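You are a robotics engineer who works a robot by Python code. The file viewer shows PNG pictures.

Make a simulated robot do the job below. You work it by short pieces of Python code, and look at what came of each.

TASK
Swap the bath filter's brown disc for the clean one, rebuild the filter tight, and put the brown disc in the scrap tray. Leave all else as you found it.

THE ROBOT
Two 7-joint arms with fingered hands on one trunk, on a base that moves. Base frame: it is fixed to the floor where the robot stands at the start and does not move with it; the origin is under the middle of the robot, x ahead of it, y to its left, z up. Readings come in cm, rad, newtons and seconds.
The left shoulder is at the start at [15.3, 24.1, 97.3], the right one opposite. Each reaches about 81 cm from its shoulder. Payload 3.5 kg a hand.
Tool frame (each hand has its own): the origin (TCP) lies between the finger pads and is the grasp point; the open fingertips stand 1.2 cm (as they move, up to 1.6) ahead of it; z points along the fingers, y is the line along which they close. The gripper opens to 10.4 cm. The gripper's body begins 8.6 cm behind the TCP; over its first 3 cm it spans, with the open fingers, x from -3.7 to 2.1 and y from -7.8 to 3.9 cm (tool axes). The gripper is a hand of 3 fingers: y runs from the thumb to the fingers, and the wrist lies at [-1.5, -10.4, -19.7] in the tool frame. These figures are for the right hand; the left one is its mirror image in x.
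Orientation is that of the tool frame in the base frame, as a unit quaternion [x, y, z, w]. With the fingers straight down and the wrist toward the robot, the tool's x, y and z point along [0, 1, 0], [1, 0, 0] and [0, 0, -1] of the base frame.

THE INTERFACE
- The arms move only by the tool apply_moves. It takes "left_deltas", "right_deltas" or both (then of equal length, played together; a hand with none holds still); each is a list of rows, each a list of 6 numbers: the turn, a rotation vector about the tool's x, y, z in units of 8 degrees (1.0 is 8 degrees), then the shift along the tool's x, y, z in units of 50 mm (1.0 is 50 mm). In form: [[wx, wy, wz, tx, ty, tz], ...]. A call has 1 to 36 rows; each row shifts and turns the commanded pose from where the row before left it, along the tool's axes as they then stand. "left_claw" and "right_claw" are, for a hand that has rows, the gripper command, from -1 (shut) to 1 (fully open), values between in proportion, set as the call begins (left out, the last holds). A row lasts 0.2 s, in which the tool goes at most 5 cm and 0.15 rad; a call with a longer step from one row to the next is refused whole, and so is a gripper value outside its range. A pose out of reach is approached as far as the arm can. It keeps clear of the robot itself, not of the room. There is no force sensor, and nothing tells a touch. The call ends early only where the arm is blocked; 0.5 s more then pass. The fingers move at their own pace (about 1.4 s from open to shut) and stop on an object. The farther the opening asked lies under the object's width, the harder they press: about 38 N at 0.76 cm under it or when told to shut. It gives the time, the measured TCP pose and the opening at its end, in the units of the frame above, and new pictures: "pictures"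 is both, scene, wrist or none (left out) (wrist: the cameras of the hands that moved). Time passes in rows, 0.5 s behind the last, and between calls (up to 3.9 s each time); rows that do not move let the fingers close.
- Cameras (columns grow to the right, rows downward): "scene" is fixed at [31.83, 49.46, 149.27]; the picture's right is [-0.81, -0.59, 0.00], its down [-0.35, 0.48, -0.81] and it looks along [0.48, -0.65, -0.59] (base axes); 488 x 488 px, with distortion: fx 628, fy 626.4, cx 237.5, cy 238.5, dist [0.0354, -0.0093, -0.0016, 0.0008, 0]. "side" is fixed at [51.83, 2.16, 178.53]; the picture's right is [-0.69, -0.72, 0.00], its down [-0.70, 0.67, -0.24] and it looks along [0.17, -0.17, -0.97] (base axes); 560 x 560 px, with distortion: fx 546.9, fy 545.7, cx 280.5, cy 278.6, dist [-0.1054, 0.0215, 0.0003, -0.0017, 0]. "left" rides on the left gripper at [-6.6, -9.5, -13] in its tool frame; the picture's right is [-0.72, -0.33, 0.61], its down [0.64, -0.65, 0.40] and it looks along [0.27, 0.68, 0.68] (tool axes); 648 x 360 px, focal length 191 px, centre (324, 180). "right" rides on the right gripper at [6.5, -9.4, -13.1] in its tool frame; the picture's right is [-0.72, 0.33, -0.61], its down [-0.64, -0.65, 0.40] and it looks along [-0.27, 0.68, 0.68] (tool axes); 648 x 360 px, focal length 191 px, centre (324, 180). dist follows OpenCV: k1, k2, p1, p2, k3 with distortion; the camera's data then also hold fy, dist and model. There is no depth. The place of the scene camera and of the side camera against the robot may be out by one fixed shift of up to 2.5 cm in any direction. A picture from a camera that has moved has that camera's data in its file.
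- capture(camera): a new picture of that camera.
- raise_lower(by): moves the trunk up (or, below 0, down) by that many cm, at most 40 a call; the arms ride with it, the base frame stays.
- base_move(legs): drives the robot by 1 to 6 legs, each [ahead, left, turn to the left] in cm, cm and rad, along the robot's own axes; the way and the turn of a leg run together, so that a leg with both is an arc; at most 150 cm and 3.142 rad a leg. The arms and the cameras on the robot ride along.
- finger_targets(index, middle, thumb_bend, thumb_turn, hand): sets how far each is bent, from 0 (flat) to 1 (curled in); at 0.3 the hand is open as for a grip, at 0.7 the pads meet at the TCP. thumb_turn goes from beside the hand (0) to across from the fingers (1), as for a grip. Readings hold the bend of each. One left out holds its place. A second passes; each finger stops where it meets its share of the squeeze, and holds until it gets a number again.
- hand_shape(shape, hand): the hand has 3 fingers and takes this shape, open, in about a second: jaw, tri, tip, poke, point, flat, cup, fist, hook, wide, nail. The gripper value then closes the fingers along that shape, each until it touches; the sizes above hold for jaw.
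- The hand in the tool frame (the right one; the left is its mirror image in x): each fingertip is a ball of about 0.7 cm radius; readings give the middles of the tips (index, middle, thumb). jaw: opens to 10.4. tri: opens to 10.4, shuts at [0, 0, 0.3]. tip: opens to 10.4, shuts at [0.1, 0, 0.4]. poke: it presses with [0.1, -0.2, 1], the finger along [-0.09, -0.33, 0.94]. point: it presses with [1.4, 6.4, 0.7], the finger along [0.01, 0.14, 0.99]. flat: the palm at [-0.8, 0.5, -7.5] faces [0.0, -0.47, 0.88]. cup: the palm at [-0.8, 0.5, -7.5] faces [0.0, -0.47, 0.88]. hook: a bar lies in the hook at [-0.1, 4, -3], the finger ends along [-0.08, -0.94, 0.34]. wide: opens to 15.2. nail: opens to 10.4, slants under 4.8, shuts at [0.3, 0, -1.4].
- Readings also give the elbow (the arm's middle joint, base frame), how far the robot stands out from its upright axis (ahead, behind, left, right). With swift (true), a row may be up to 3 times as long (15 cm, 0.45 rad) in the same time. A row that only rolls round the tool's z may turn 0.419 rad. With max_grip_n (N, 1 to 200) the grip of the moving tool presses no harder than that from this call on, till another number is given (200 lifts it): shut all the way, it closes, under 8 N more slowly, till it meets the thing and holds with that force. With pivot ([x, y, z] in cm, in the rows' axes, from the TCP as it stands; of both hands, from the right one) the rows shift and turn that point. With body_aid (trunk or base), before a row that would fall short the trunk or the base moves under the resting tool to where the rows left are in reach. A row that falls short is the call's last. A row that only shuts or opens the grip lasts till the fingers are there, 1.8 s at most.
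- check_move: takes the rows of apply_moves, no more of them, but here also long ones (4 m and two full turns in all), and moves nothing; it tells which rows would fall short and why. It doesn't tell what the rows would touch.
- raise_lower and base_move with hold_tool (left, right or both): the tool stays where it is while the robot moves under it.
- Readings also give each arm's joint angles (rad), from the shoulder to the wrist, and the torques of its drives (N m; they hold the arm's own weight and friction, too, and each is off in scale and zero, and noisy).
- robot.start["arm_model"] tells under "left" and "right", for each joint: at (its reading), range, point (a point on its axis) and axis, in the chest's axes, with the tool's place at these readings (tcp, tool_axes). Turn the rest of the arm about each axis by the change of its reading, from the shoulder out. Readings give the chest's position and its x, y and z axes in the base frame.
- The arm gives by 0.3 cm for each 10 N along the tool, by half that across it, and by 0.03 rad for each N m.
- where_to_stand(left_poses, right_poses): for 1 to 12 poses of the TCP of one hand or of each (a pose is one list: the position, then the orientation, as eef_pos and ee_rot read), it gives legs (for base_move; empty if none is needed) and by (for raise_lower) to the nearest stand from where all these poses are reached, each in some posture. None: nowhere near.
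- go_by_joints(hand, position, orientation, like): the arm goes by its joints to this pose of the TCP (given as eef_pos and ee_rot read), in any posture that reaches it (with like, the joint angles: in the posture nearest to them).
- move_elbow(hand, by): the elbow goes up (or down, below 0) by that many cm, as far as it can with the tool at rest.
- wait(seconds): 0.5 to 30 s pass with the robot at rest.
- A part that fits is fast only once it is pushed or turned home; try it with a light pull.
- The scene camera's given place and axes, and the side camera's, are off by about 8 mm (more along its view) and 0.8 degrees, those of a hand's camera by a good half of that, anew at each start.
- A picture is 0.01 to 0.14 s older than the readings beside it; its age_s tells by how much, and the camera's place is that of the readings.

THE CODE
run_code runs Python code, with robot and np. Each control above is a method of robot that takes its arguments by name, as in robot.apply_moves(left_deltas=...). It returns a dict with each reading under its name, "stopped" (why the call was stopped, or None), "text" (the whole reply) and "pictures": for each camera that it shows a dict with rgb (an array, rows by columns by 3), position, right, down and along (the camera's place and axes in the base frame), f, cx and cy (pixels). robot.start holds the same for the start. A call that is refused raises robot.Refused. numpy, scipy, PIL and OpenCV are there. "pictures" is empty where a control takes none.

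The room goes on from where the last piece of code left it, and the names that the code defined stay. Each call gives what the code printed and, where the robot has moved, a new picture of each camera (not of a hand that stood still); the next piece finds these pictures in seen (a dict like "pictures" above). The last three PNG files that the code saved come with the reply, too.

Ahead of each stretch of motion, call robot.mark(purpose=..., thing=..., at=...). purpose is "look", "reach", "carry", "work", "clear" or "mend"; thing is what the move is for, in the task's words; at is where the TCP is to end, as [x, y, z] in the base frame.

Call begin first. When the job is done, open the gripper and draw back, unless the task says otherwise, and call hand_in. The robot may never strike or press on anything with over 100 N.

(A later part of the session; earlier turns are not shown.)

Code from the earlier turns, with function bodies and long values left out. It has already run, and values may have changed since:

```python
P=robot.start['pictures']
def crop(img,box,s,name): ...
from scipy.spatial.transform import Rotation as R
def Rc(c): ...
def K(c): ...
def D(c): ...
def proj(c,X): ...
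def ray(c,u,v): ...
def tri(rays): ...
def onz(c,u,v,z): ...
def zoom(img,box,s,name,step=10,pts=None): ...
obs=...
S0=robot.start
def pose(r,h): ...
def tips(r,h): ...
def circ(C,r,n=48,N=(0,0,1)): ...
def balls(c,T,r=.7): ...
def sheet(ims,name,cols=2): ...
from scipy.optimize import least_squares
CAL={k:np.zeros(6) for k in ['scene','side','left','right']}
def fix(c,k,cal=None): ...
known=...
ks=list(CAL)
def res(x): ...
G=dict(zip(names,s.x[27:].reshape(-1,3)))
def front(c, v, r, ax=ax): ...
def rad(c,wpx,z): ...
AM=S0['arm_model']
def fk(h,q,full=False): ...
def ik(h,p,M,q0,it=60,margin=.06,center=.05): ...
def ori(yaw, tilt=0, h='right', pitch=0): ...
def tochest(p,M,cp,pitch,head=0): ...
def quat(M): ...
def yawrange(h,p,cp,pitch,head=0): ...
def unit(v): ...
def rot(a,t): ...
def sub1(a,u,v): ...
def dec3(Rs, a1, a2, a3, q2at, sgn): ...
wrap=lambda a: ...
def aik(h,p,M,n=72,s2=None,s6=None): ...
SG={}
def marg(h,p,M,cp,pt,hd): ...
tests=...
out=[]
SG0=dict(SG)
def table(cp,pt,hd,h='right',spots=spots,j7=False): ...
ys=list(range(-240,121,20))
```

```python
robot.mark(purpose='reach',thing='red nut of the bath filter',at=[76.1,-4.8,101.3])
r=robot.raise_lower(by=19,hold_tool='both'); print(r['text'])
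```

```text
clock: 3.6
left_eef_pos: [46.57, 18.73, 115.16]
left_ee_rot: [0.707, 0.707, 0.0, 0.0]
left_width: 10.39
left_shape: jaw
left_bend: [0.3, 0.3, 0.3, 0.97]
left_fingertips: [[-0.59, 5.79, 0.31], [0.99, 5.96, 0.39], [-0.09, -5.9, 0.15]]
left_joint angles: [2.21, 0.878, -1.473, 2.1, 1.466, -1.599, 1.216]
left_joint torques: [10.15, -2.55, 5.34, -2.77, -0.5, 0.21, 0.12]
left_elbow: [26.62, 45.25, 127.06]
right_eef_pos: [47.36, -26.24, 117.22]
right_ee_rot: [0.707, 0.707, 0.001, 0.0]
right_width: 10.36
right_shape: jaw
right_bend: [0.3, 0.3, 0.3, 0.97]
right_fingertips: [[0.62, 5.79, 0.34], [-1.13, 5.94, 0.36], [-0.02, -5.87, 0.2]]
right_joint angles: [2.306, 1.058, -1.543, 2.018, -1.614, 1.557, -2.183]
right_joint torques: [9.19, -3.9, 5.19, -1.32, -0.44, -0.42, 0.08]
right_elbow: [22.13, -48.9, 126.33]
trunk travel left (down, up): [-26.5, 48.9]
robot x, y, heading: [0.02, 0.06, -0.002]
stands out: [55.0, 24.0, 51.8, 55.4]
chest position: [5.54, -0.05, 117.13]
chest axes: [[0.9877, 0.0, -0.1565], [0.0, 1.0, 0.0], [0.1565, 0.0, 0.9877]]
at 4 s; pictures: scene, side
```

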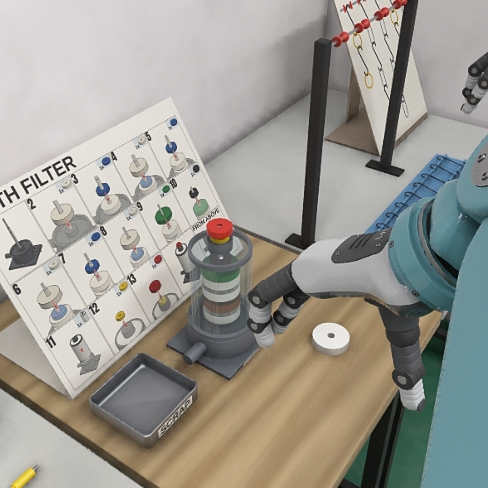

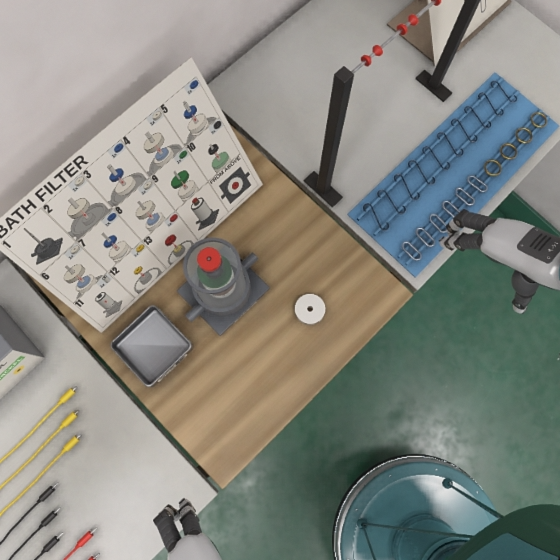

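```python
from scipy.spatial.transform import Slerp
last=r; LOG=[]
CMD={h:pose(r,h) for h in('left','right')}
def rows_from(p,M,seq):
    rows=[]
    for p2,M2 in seq:
        rows.append(list(np.degrees(R.from_matrix(M.T@M2).as_rotvec())/8)+list(M.T@(p2-p)/5)); p,M=p2,M2
    return rows
def plan(p,M,wps,v=4.,w=.13,blend=2.,acc=1.3,vend=None):
    """wps: list of (pos, M or None[, vmax]); corners rounded; v cm/row, w rad/row"""
    ps=[np.array(p,float)];Ms=[M];vs=[]
    for wp in wps:
        ps.append(np.array(wp[0],float));Ms.append(Ms[-1] if wp[1] is None else wp[1]);vs.append(wp[2] if len(wp)>2 else v)
    n=len(wps); rv=[R.from_matrix(Ms[i+1]@Ms[i].T).as_rotvec() for i in range(n)]
    L=[max(np.linalg.norm(ps[i+1]-ps[i]),np.linalg.norm(rv[i])/w*vs[i],1e-4) for i in range(n)]
    s=np.r_[0,np.cumsum(L)]; N=max(int(s[-1]/.02),4); ss=np.linspace(0,s[-1],N+1)
    # ramp of each segment, rounded at the corners
    def sp(x,b): return np.where(x<-b,0,np.where(x>b,x,(x+b)**2/(4*b))) if b>0 else np.maximum(x,0)
    b=[0]+[min(blend,L[i]*.5,L[i+1]*.5) for i in range(n-1)]+[0]
    U=np.array([(sp(ss-s[i],b[i])-sp(ss-s[i+1],b[i+1]))/L[i] for i in range(n)]).T
    vm=np.array(vs)[np.minimum(np.searchsorted(s,ss,'right')-1,n-1)].astype(float); ds=ss[1]
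    vm[0]=min(vm[0],.3);vm[-1]=min(vm[-1],vend or .15)
    for i in range(1,N+1): vm[i]=min(vm[i],np.sqrt(vm[i-1]**2+2*acc*ds))
    for i in range(N-1,-1,-1): vm[i]=min(vm[i],np.sqrt(vm[i+1]**2+2*acc*ds))
    t=np.r_[0,np.cumsum(2*ds/(vm[1:]+vm[:-1]))]; k=max(int(np.ceil(t[-1])),1); seq=[]
    for tt in np.linspace(0,t[-1],k+1)[1:]:
        u=np.array([np.interp(tt,t,U[:,i]) for i in range(n)])
        P_=ps[0]+u@np.diff(np.array(ps),axis=0); M_=M
        for i in range(n): M_=R.from_rotvec(rv[i]*u[i]).as_matrix()@M_
        seq.append((P_,M_))
    return seq
def yawtilt(M,h='right'):
    yaw=np.degrees(np.arctan2(M[1,1],M[0,1])); return round(yaw,2),round(np.degrees(np.arcsin(M[2,0])),2),round(np.degrees(np.arcsin(M[2,1])),2)
def report(r,h='right'):
    p,M=pose(r,h); cp,cM=CMD[h]
    print('t',r['clock'],'stop',r['stopped'],'pos',p,'ytp',yawtilt(M),'err',(p-cp).round(2),np.degrees(R.from_matrix(M@cM.T).as_rotvec()).round(2),'w',r[h+'_width'])
    print('  tips',r[h+'_fingertips'],'bend',r[h+'_bend']); print('  q',r[h+'_joint angles'],'tq',r[h+'_joint torques'],'el',r[h+'_elbow'],'chest',r['chest position'])
def play(h,seq,claw=None,hold=0,quiet=False,**kw):
    global last
    rows=rows_from(*CMD[h],seq)+[[0]*6]*hold
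    for i in range(0,len(rows),36):
        a={h+'_deltas':[[float(x) for x in row] for row in rows[i:i+36]]}
        if claw is not None and i==0: a[h+'_claw']=float(claw)
        r=robot.apply_moves(**a,**kw); last=r
        if r['stopped']: print('STOPPED',r['text']); CMD[h]=pose(r,h); return r
    if seq: CMD[h]=seq[-1]
    LOG.append((h,CMD[h],r))
    if not quiet: report(r,h)
    return r
def go(h,wps,claw=None,hold=0,v=4.,w=.13,blend=2.,acc=1.3,**kw):
    return play(h,plan(*CMD[h],wps,v,w,blend,acc),claw,hold,**kw)
def chk(h,seq):
    rows=rows_from(*CMD[h],seq); print(len(rows),robot.check_move(**{h+'_deltas':[[float(x) for x in row] for row in rows[:36]]})['text'])
seq=plan(*CMD['left'],[((39,44,100),ori(0,0,'left'))]); chk('left',seq)
# order of turn and shift within a row
print(robot.check_move(right_deltas=[[0,0,5,1,0,0]])['text'])
p,M=CMD['right']; M2=M@R.from_euler('z',40,degrees=True).as_matrix(); print((p+M@[5,0,0]+np.array(r['right_fingertips'])@M2.T).round(1))
# flipped-wrist posture over the nut after the base move (base shift 21, 4)
cp=np.array([26.5,4,117.1])
q,mg,el=aik('right',*tochest((76.1,-4.8,111),ori(-55),cp,9),72,-1,-1); i=np.argmax(mg); print(q[i].round(2),mg[i],el[i])
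qf=q[i]; q0=np.array(r['right_joint angles']); A=np.array(r['chest axes']).T
for u in np.linspace(0,1,11):
    p,M=fk('right',q0+(qf-q0)*u); print((A@p+r['chest position']).round(0),(A@M)[:,2].round(2))
```

```text
11 every row is in reach
left fingertips at the last pose, as now bent (base frame): [[44.8, 43.5, 99.7], [44.9, 45.2, 99.6], [33.1, 44.1, 99.8]]
every row is in reach
right fingertips at the last pose, as now bent (base frame): [[52.3, -24.5, 117.0], [51.2, -25.9, 116.9], [42.9, -17.5, 117.1]]
[[ 52.2 -24.5 116.9]
 [ 51.2 -25.9 116.9]
 [ 42.9 -17.5 117. ]]
[ 2.46  0.04 -2.17  1.37  1.84 -1.58  2.02] 0.3983592985011146 [ 22.30071551 -22.87785441  22.46088209]
[ 47. -26. 117.] [-0. -0. -1.]
[ 46. -14. 119.] [-0.18  0.55 -0.82]
[ 45.  -4. 124.] [-0.26  0.91 -0.33]
[ 47.   2. 131.] [-0.04  0.98  0.21]
[ 52.   4. 135.] [0.41 0.78 0.47]
[ 59.   3. 136.] [0.84 0.44 0.32]
[ 64.   1. 132.] [ 0.99  0.11 -0.12]
[ 67.  -2. 126.] [ 0.81 -0.09 -0.58]
[ 65.  -4. 119.] [ 0.47 -0.12 -0.87]
[ 61.  -7. 114.] [ 0.18 -0.05 -0.98]
[ 55.  -9. 111.] [-0.  0. -1.]
at 4 s; pictures: scene, side
```

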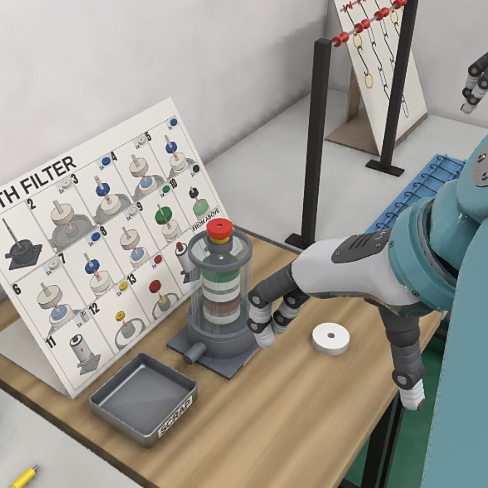

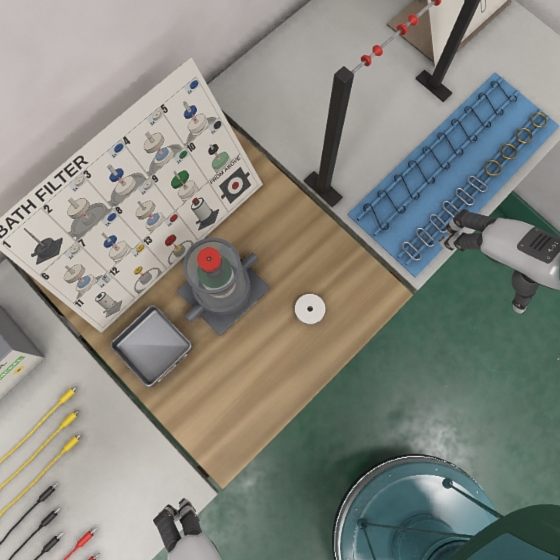

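```python
robot.mark(purpose='clear',thing='left hand out of the way of the bath filter',at=[39,44,100])
r=play('left',seq)
robot.mark(purpose='reach',thing='red nut of the bath filter',at=[76.1,-4.8,101.3])
try:
    r=robot.go_by_joints(hand='right',position=[55.1,-8.8,111],orientation=quat(ori(-55)),like=[float(x) for x in qf]); last=r
    CMD['right']=(np.array([55.1,-8.8,111]),ori(-55)); report(r)
except robot.Refused as e: print('refused',e)
```

```text
t 6.2 stop None pos [38.93 44.01 99.95] ytp (np.float64(0.0), np.float64(0.0), np.float64(0.0)) err [-0.07  0.01 -0.05] [0. 0. 0.] w 10.39
  tips [[-0.59, 5.79, 0.31], [0.99, 5.96, 0.39], [-0.09, -5.9, 0.15]] bend [0.3, 0.3, 0.3, 0.97]
  q [1.988, 1.857, -1.674, 2.255, 1.342, -1.138, 0.443] tq [2.55, -3.3, 5.8, -0.06, -0.16, 0.56, 0.18] el [2.4, 53.69, 114.96] chest [5.53, -0.05, 117.18]
t 11.4 stop None pos [ 55.14  -8.74 110.96] ytp (np.float64(-55.2), np.float64(0.14), np.float64(-0.08)) err [ 0.04  0.06 -0.04] [ 0.14 -0.07 -0.2 ] w 10.39
  tips [[0.62, 5.79, 0.34], [-1.13, 5.94, 0.36], [-0.02, -5.87, 0.2]] bend [0.3, 0.3, 0.3, 0.97]
  q [2.424, 0.068, -2.103, 1.384, 1.78, -1.625, 2.04] tq [13.04, 1.46, 3.31, -2.75, -0.62, -0.33, 0.06] el [31.74, -23.67, 135.29] chest [5.57, -0.04, 117.08]
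at 11 s; pictures: scene, right, left, side
```

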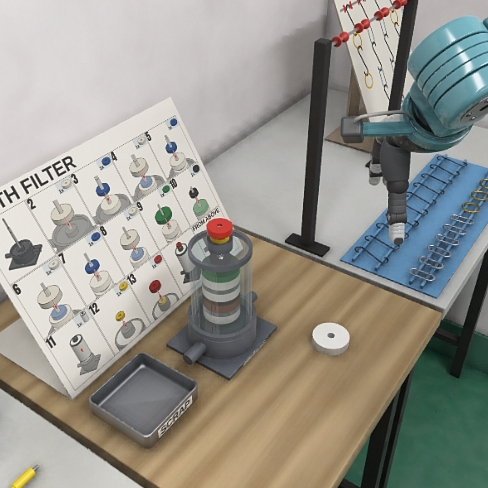

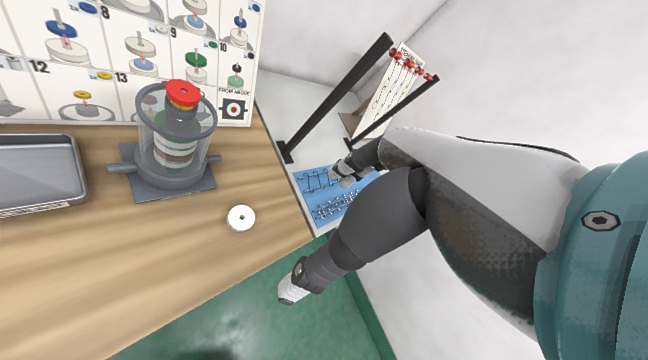

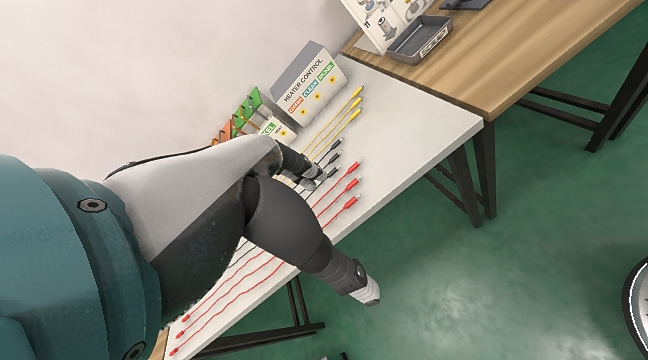

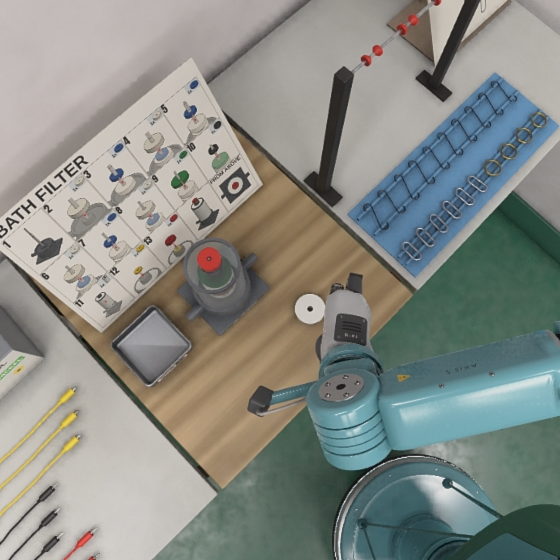

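```python
SHOTS={'s0':(S0,P),'s1':(last,dict(seen))}
r=robot.base_move(legs=[[21,4,0]]); last=r; print(r['text'])
for h in CMD: CMD[h]=pose(r,h)
```

```text
clock: 13.4
left_eef_pos: [59.71, 48.08, 99.81]
left_ee_rot: [0.706, 0.708, 0.0, 0.0]
left_width: 10.39
left_shape: jaw
left_bend: [0.3, 0.3, 0.3, 0.97]
left_fingertips: [[-0.59, 5.79, 0.31], [0.99, 5.96, 0.39], [-0.09, -5.9, 0.15]]
left_joint angles: [1.99, 1.857, -1.67, 2.257, 1.344, -1.141, 0.443]
left_joint torques: [2.93, -2.63, 6.05, -0.33, 0.0, 0.45, 0.13]
left_elbow: [22.57, 57.95, 114.97]
right_eef_pos: [75.86, -4.77, 111.01]
right_ee_rot: [0.953, 0.302, 0.0, 0.002]
right_width: 10.39
right_shape: jaw
right_bend: [0.3, 0.3, 0.3, 0.97]
right_fingertips: [[0.62, 5.79, 0.34], [-1.13, 5.94, 0.36], [-0.02, -5.87, 0.2]]
right_joint angles: [2.424, 0.068, -2.103, 1.384, 1.778, -1.625, 2.037]
right_joint torques: [12.83, 2.34, 3.53, -3.1, -0.52, -0.33, 0.04]
right_elbow: [52.62, -19.58, 135.28]
trunk travel left (down, up): [-26.5, 48.9]
robot x, y, heading: [20.71, 4.15, 0.001]
stands out: [60.1, 24.0, 60.0, 30.8]
chest position: [26.48, 3.96, 117.14]
chest axes: [[0.9875, 0.001, -0.1578], [-0.001, 1.0, -0.0002], [0.1578, 0.0003, 0.9875]]
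at 13 s; pictures: scene, right, left, side
```

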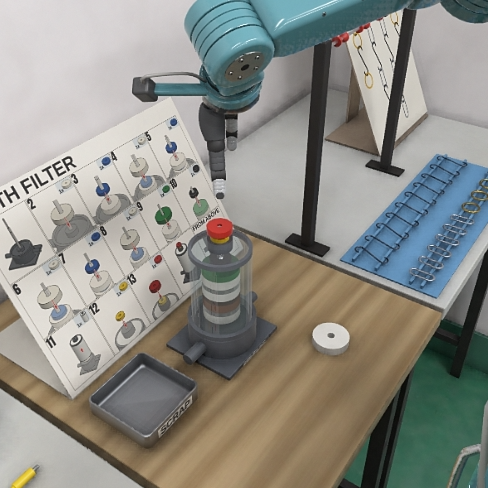

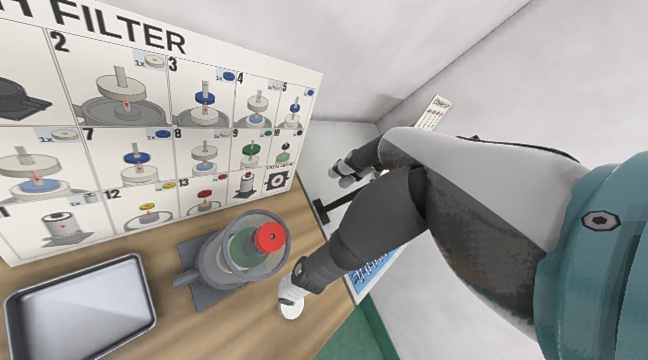

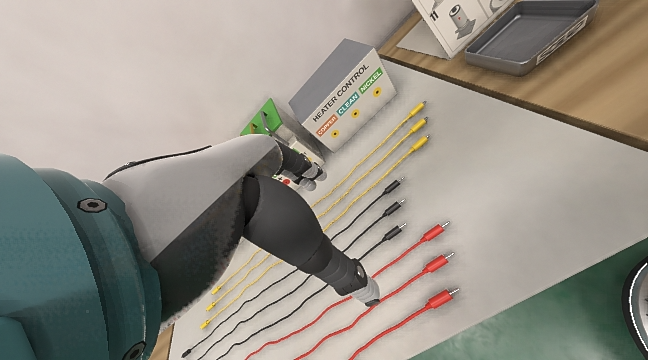

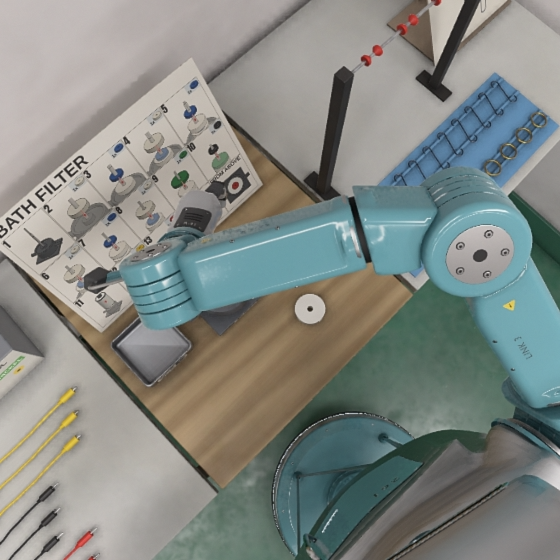

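```python
SHOTS['s2']=(last,dict(seen))
zoom(SHOTS['s2'][1]['right']['rgb'],(160,185,320,325),8,'a.png')
zoom(SHOTS['s1'][1]['right']['rgb'],(100,70,270,240),7,'b.png')
zoom(SHOTS['s2'][1]['right']['rgb'],(0,0,330,270),4,'c.png',step=20)
```

```text
at 13 s; pictures: a.png, b.png, c.png
```

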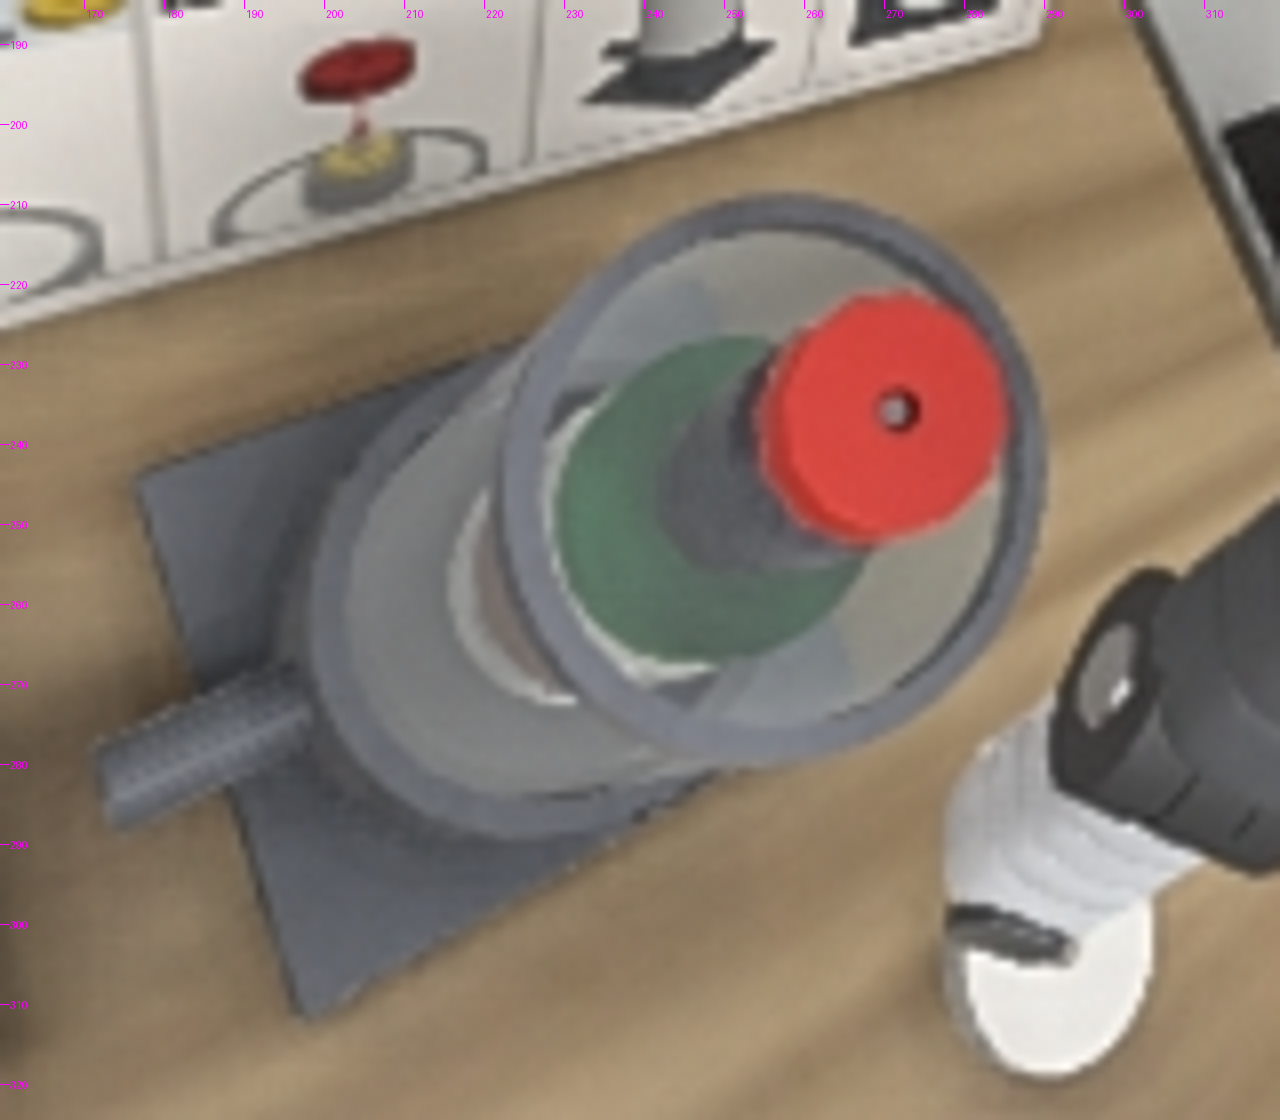

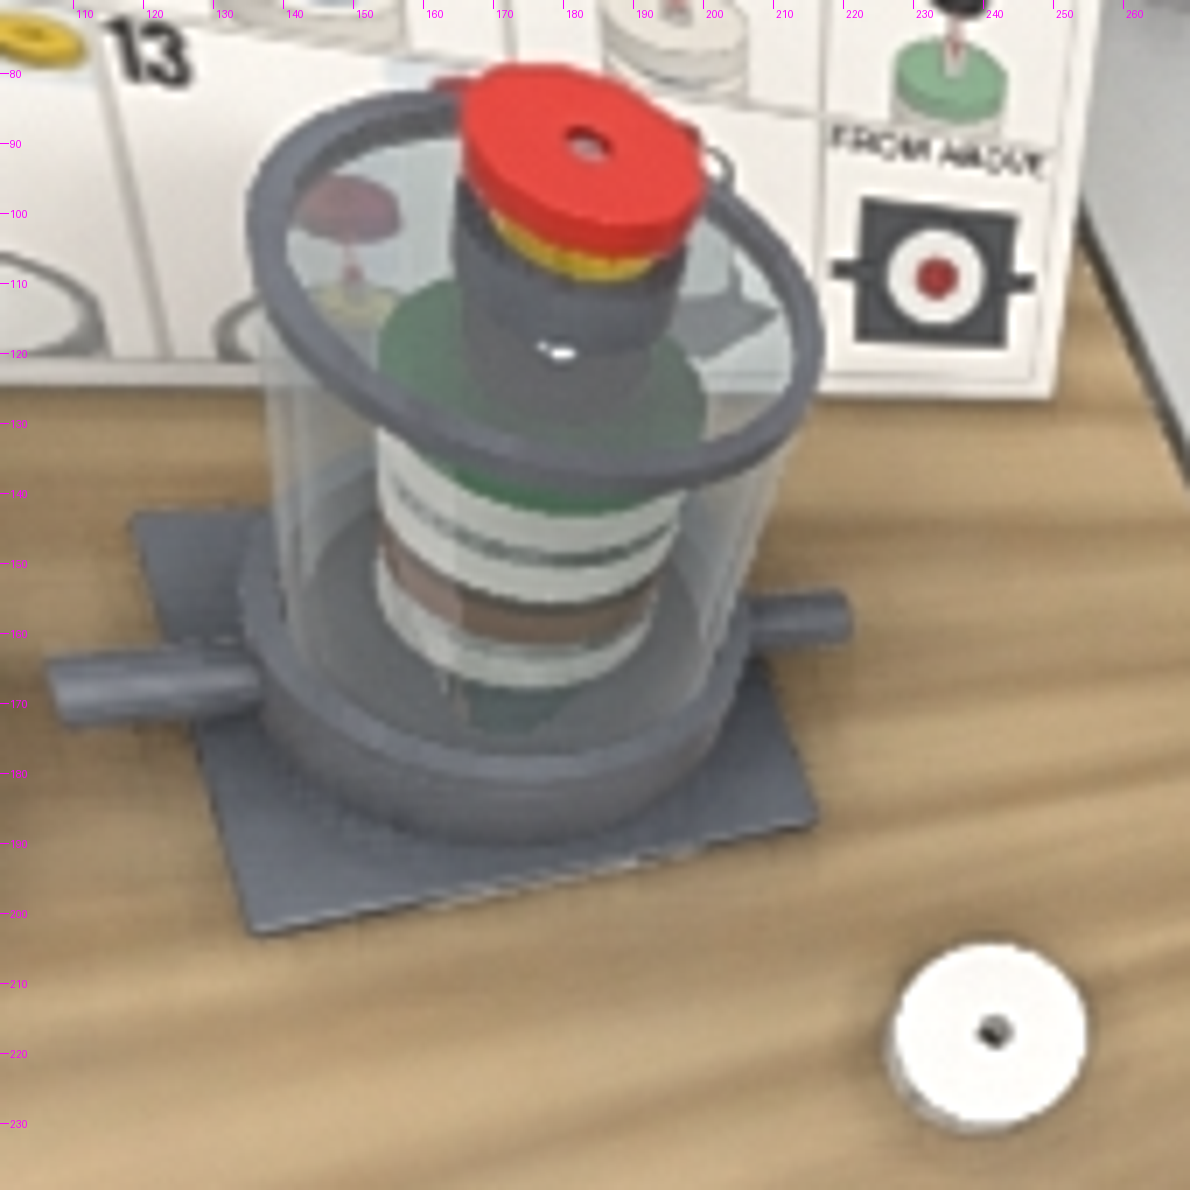

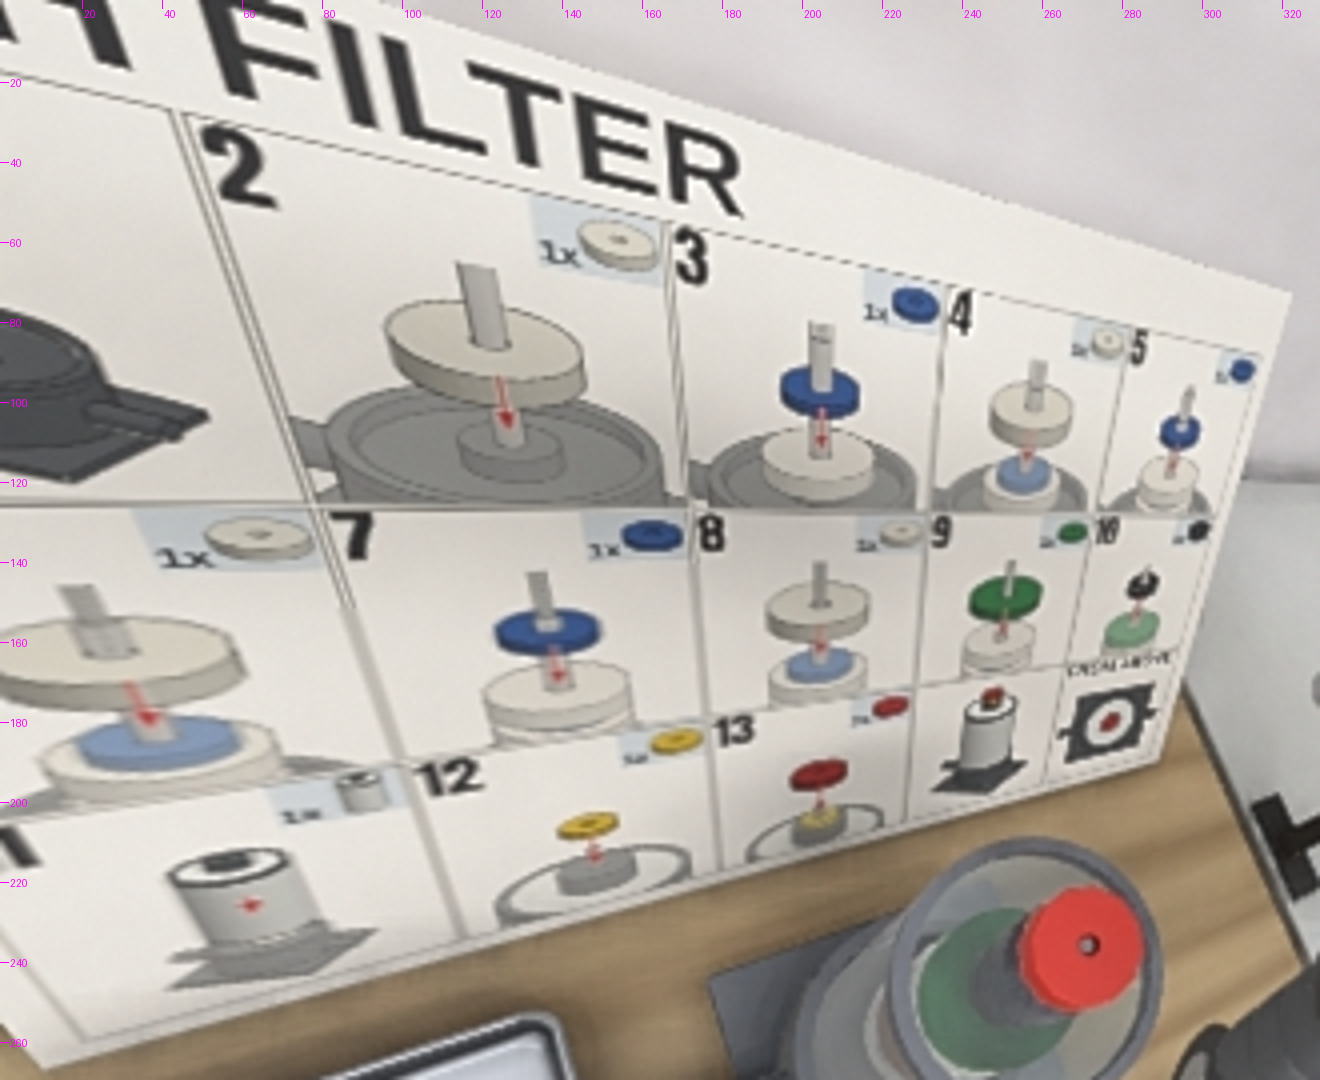

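```python
OB=[]  # (point, shot, camera, u, v, sigma)
for n,o in obs.items():
    for k,uv in o.items(): OB.append((n,'s0',k,*uv,.5))
for n,uv in dict(nut=(183.5,89.9),disc=(241.5,216.8),pFL=(135.5,203.1),pFR=(216.4,186.9),pBL=(118.1,142.9),bLR=(249.9,126.5)).items(): OB.append((n,'s1','right',*uv,.3 if n in('nut','disc') else .5))
for n,uv in dict(nut=(271.6,235.8),pFL=(197.4,312.3),pBL=(176.6,244.3),bLR=(289.5,189.8),bTR=(322.5,73.0),bLL=(10.8,266.5)).items(): OB.append((n,'s2','right',*uv,.3 if n=='nut' else .6))
KN=[('s0',k,X,uv,s) for k,X,uv,s in known]
def bundle(extra=None):
    names=sorted({o[0] for o in OB}); hs=sorted({(o[1],o[2]) for o in OB if o[2] in('left','right')})
    X0=np.array([G[n] if n in G else tri([ray(fix(SHOTS[o[1]][1][o[2]],o[2]),o[3],o[4]) for o in OB if o[0]==n])[0] for n in names])
    nh=len(hs)
    def cams(x):
        cal={k:x[6*i:6*i+6] for i,k in enumerate(ks)}; Cs={}
        for sh_,k in {(o[1],o[2]) for o in OB}|{(o[0],o[1]) for o in KN}:
            Cs[sh_,k]=fix(SHOTS[sh_][1][k],k,cal)
        Cn=dict(Cs)
        for i,(sh_,k) in enumerate(hs):
            c=dict(Cs[sh_,k]); d=x[30+6*i:36+6*i]; p0=pose(SHOTS[sh_][0],k)[0]; Rd=R.from_rotvec(d[:3]).as_matrix()
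            c['position']=p0+Rd@(c['position']-p0)+d[3:]+(x[27:30] if sh_ in('s0','s1') else 0)
            c['right'],c['down'],c['along']=(Rd@Rc(c)).T; Cs[sh_,k]=c
        return cal,Cs,Cn
    def res(x):
        cal,Cs,Cn=cams(x); sh=x[24:27]; g=dict(zip(names,x[30+6*nh:].reshape(-1,3))); r=[]
        for n,sh_,k,u,v,s in OB: r+=list((proj(Cs[sh_,k],g[n])[0]-(u,v))/s)
        for sh_,k,Xk,uv,s in KN: r+=list((proj(Cn[sh_,k],Xk)[0]-uv)/s)
        for k in ks:
            if k in('scene','side'): r+=list(cal[k][:3]/.012)+list((Rc(P[k])@cal[k][3:]-sh)/.8)
            else: r+=list(cal[k][:3]/.007)+list(cal[k][3:]/.4)
        r+=list(sh/1.5)+list(x[27:30]/[.15,.15,.03])
        r+=list((x[30:30+6*nh].reshape(-1,6)/([.002]*3+[.04]*3)).ravel())
        r+=[(g['pFL'][2]-g['pFR'][2])/.05,(g['pFL'][2]-g['pBL'][2])/.05,(g['bLR'][2]-g['bLL'][2])/.05]
        r+=list(((g['pFR']+g['pBL'])/2-g['nut'])[:2]/.1)
        if extra: r+=extra(g)
        return np.array(r)
    s=least_squares(res,np.r_[np.concatenate([CAL[k] for k in ks]),np.zeros(6+6*nh),X0.ravel()])
    cov=np.sqrt(np.diag(np.linalg.inv(s.jac.T@s.jac)))
    for i,k in enumerate(ks): CAL[k]=s.x[6*i:6*i+6]; print(k,np.degrees(CAL[k][:3]).round(2),CAL[k][3:].round(2),'+-',cov[6*i+3:6*i+6].round(2))
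    print('cost',round(s.cost,1),'n',len(s.fun)-len(s.x),'odo',s.x[27:30].round(2))
    for n,X,e in zip(names,s.x[30+6*nh:].reshape(-1,3),cov[30+6*nh:].reshape(-1,3)): G[n]=X; print(n,X.round(2),e.round(2))
    for o,e in zip(OB,s.fun[:2*len(OB)].reshape(-1,2)):
        if abs(e).max()>2: print('  large',o,e.round(1))
bundle()
ims=[]
for sh_,k,box in [('s1','scene',(355,150,435,260)),('s2','scene',(190,120,270,230))]:
    ims.append(zoom(SHOTS[sh_][1][k]['rgb'],box,8,None,pts=balls(fix(SHOTS[sh_][1][k],k),tips(SHOTS[sh_][0],'right'))))
sheet(ims,'a.png')
```

```text
scene [-0.48 -0.12  0.2 ] [-1.21 -1.9  -0.05] +- [0.17 0.2  0.26]
side [-0.27 -0.1  -0.01] [-0.95 -0.5  -1.59] +- [0.36 0.37 0.28]
left [ 0.2  -0.25  0.17] [-0.45 -0.26  0.09] +- [0.1  0.1  0.21]
right [ 0.37 -0.22  0.34] [0.08 0.28 0.58] +- [0.08 0.08 0.14]
cost 18.6 n 75 odo [-0.14  0.09  0.01]
bLL [85.63 17.29 80.68] [0.15 0.15 0.21]
bLR [ 86.51 -24.36  80.69] [0.14 0.17 0.21]
bTR [101.24 -23.86 106.65] [0.18 0.18 0.19]
disc [ 62.28 -13.6   81.66] [0.1  0.14 0.2 ]
nut [ 76.16  -4.61 101.66] [0.07 0.11 0.13]
pBL [81.92  1.89 80.7 ] [0.12 0.13 0.19]
pFL [70.12  1.65 80.68] [0.1  0.13 0.19]
pFR [ 70.44 -11.08  80.67] [0.1  0.13 0.19]
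at 13 s; pictures: a.png
```

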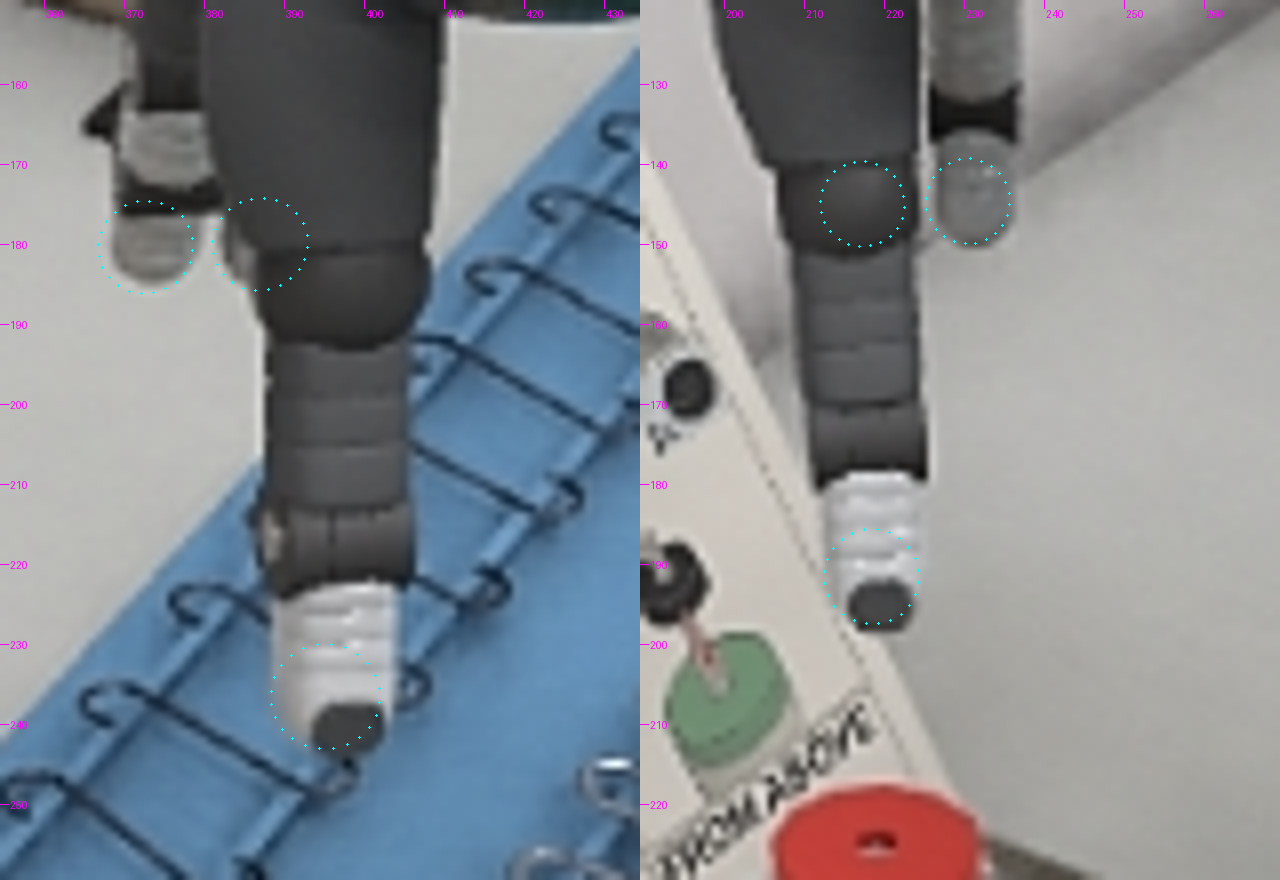

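```python
KN+=[('s1','scene',tips(SHOTS['s1'][0],'right')[0],(373.3,178.9),.7),('s2','scene',tips(SHOTS['s2'][0],'right')[1],(231.2,145.2),.5)]
bundle()
AX=G['nut'][:2].copy()
def at(z,xy=None): return np.r_[AX if xy is None else xy,z].astype(float)
cl=lambda w: w/5.2-1
for z in (101.6,96):
    chk('right',[(at(z),ori(y)) for y in [-55,-65,-75]+list(range(-60,151,10))])
```

```text
scene [-0.46 -0.21  0.28] [-1.13 -1.87 -0.08] +- [0.16 0.2  0.22]
side [-0.26 -0.17  0.02] [-0.93 -0.47 -1.64] +- [0.36 0.36 0.27]
left [ 0.23 -0.32  0.17] [-0.43 -0.24  0.1 ] +- [0.1 0.1 0.2]
right [ 0.38 -0.24  0.41] [0.07 0.27 0.53] +- [0.08 0.08 0.13]
cost 21.8 n 79 odo [-0.12  0.11  0.01]
bLL [85.7  17.36 80.73] [0.14 0.13 0.19]
bLR [ 86.56 -24.28  80.74] [0.14 0.16 0.19]
bTR [101.28 -23.82 106.69] [0.17 0.17 0.16]
disc [ 62.34 -13.53  81.67] [0.1  0.13 0.19]
nut [ 76.2   -4.54 101.7 ] [0.07 0.1  0.11]
pBL [81.99  1.96 80.74] [0.11 0.12 0.17]
pFL [70.18  1.73 80.71] [0.09 0.11 0.17]
pFR [ 70.49 -11.    80.7 ] [0.1  0.12 0.17]
25 right hand would fall short: row 25 (row 25: joint 6 at its end (1 is at the shoulder); short by 0.1 cm and 0.07 rad; the last pose is in reach with the trunk moved by -5.0 cm; with body_aid the robot looks for a place from which the rows are in reach)
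right fingertips at the last pose, as now bent (base frame): [[70.9, -2.2, 101.3], [71.6, -0.7, 101.2], [81.3, -7.5, 101.4]]
25 every row is in reach
right fingertips at the last pose, as now bent (base frame): [[70.8, -2.2, 95.7], [71.6, -0.6, 95.6], [81.3, -7.5, 95.8]]
at 13 s; pictures: scene, side
```

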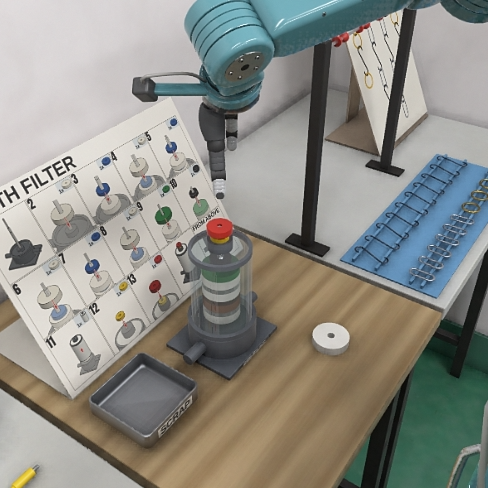

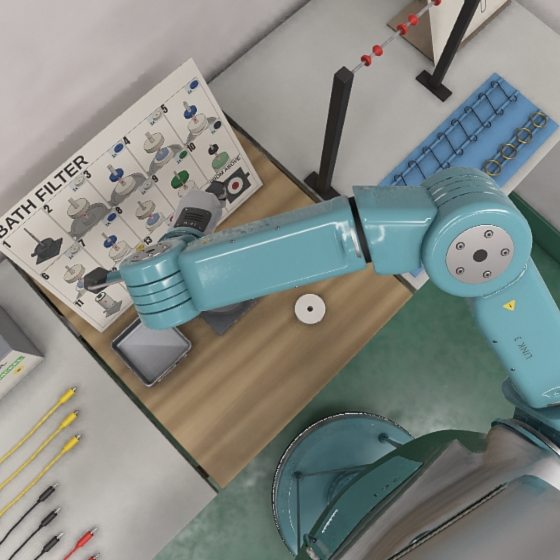

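```python
robot.mark(purpose='reach',thing='red nut of the bath filter',at=list(at(101.6)))
r=go('right',[(at(104.5),ori(-60)),(at(101.6),ori(-60),1.2)],claw=cl(5.4),v=2.2,pictures='both')
SHOTS['s3']=(r,dict(r['pictures']))
def cam(k,pics=None): return fix((pics or seen)[k],k)
c=cam('right',r['pictures']); print(r['pictures'].keys())
zoom(c['rgb'],(240,160,370,290),9,'a.png',pts=np.vstack([balls(c,tips(r,'right')),proj(c,circ(at(101.7),1.8)),proj(c,circ(at(101.7),.35,12))]))
c=cam('scene',r['pictures'])
zoom(c['rgb'],(170,180,270,280),10,'b.png',pts=np.vstack([balls(c,tips(r,'right')),proj(c,circ(at(101.7),1.8))]))
```

```text
t 15.2 stop None pos [ 76.2   -4.55 101.67] ytp (np.float64(-59.73), np.float64(-0.03), np.float64(0.11)) err [ 0.   -0.01  0.07] [-0.11 -0.03  0.27] w 5.31
  tips [[0.57, 3.38, 0.39], [-1.08, 3.45, 0.4], [0.02, -3.39, 0.3]] bend [0.5, 0.49, 0.49, 1.0]
  q [2.204, 0.063, -2.08, 1.415, 1.628, -1.627, 2.251] tq [13.02, 1.04, 3.61, -2.16, -0.49, -0.3, 0.06] el [56.03, -19.19, 129.34] chest [26.54, 3.96, 116.95]
dict_keys(['scene', 'right'])
at 15 s; pictures: scene, right, side, a.png, b.png
```

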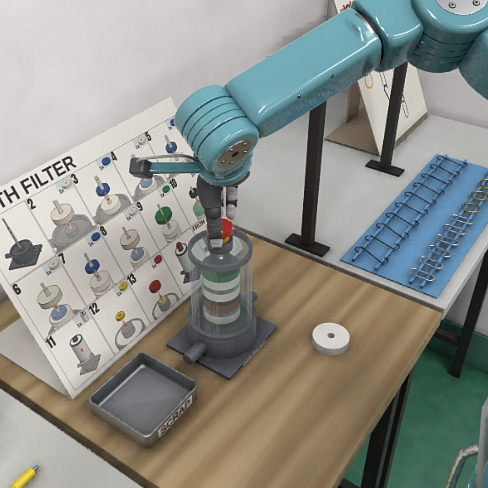

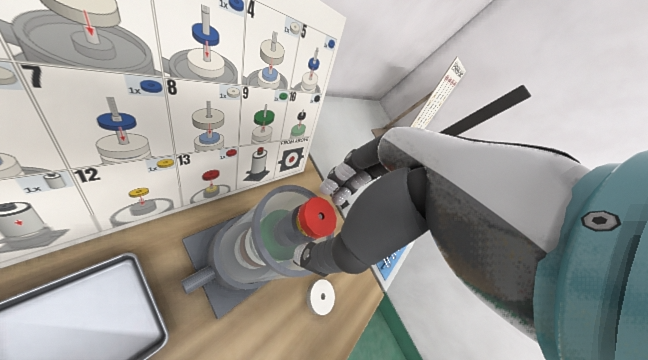

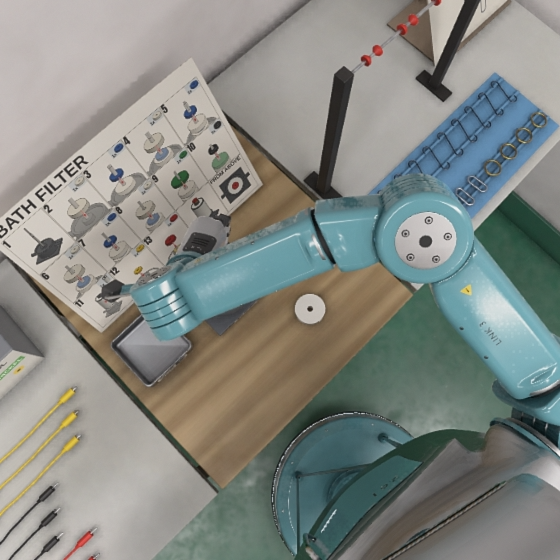

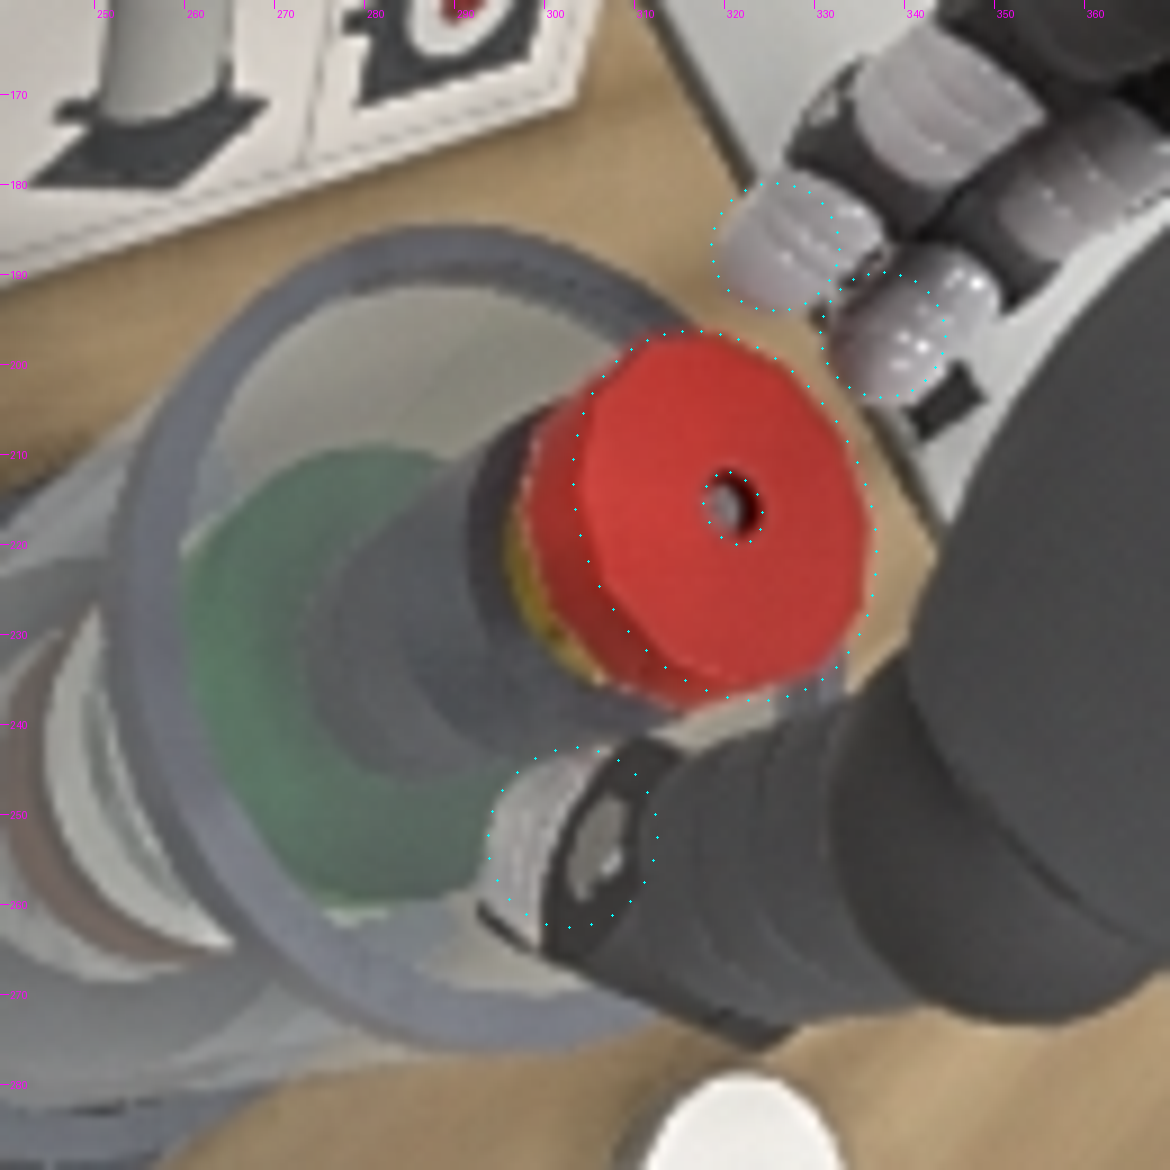

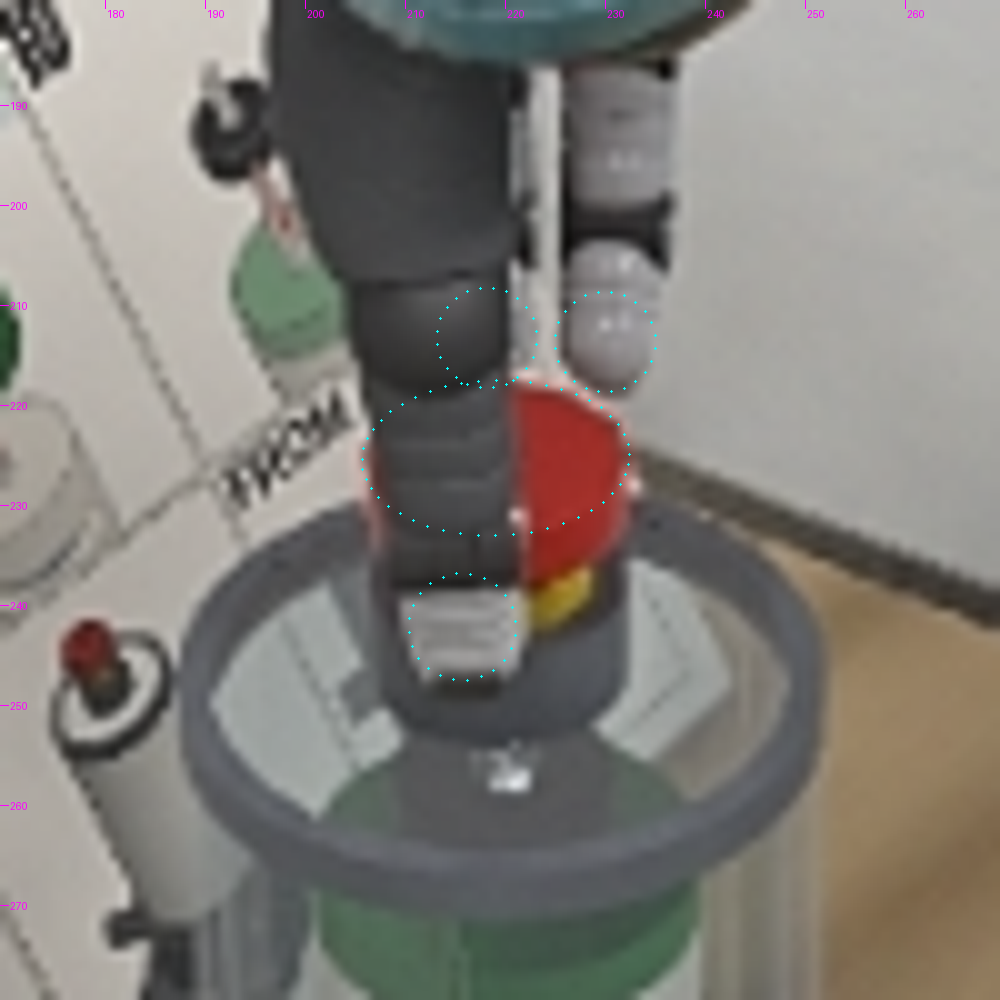

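```python
OB.append(('nut','s3','right',320.9,215.6,.25))
robot.mark(purpose='work',thing='unscrew the red nut',at=list(at(101.6)))
r=play('right',[],claw=-1,hold=1,pictures='both')
def turn(h,y1,z1,xy=None,step=18.,**kw):
    p0,M_=CMD[h]; y0=YAW[h]; n=max(int(np.ceil(abs(y1-y0)/step))+1,2)
    wts=np.ones(n); wts[0]=wts[-1]=.5; u=np.cumsum(wts)/wts.sum(); p1=at(z1,xy)
    seq=[(p0+(p1-p0)*t,ori(y0+(y1-y0)*t)) for t in u]; r=play(h,seq,**kw); YAW[h]=y1 if not r['stopped'] else yawtilt(CMD[h][1])[0]; return r
YAW={'right':-60}
r=turn('right',-40,101.62,step=8,pictures='both')
c=cam('right',r['pictures'])
zoom(c['rgb'],(240,160,370,290),8,'a.png',pts=np.vstack([balls(c,tips(r,'right')),proj(c,circ(at(101.7),1.8)),proj(c,circ(at(101.7),.35,12))]))
c=cam('scene',r['pictures'])
zoom(c['rgb'],(150,190,290,390),5,'b.png',pts=np.vstack([proj(c,[G['pFL'],G['pFR'],G['pBL']])]))
```

```text
t 17.2 stop None pos [ 76.17  -4.57 101.56] ytp (np.float64(-59.73), np.float64(-0.06), np.float64(0.22)) err [-0.03 -0.03 -0.04] [-0.22 -0.06  0.27] w 2.44
  tips [[0.65, 2.19, 0.35], [-1.2, 1.81, 0.4], [-0.15, -1.98, 0.22]] bend [0.59, 0.61, 0.59, 1.0]
  q [2.204, 0.061, -2.082, 1.417, 1.628, -1.625, 2.251] tq [14.23, 0.99, 4.55, -2.44, -0.83, -0.02, 0.16] el [56.2, -19.56, 128.99] chest [26.55, 3.94, 116.95]
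t 18.5 stop None pos [ 75.85  -4.93 101.47] ytp (np.float64(-40.31), np.float64(-0.15), np.float64(0.06)) err [-0.35 -0.39 -0.15] [-0.15  0.06 -0.31] w 2.28
  tips [[0.9, 2.22, 0.42], [-1.21, 1.48, 0.3], [0.37, -2.02, 0.18]] bend [0.58, 0.64, 0.58, 0.99]
  q [2.234, 0.183, -2.065, 1.618, 1.482, -1.478, 2.059] tq [14.89, -0.36, 7.28, -3.49, -1.53, 1.66, 0.38] el [55.53, -23.02, 129.9] chest [26.42, 3.84, 117.0]
at 19 s; pictures: scene, right, side, a.png, b.png
```

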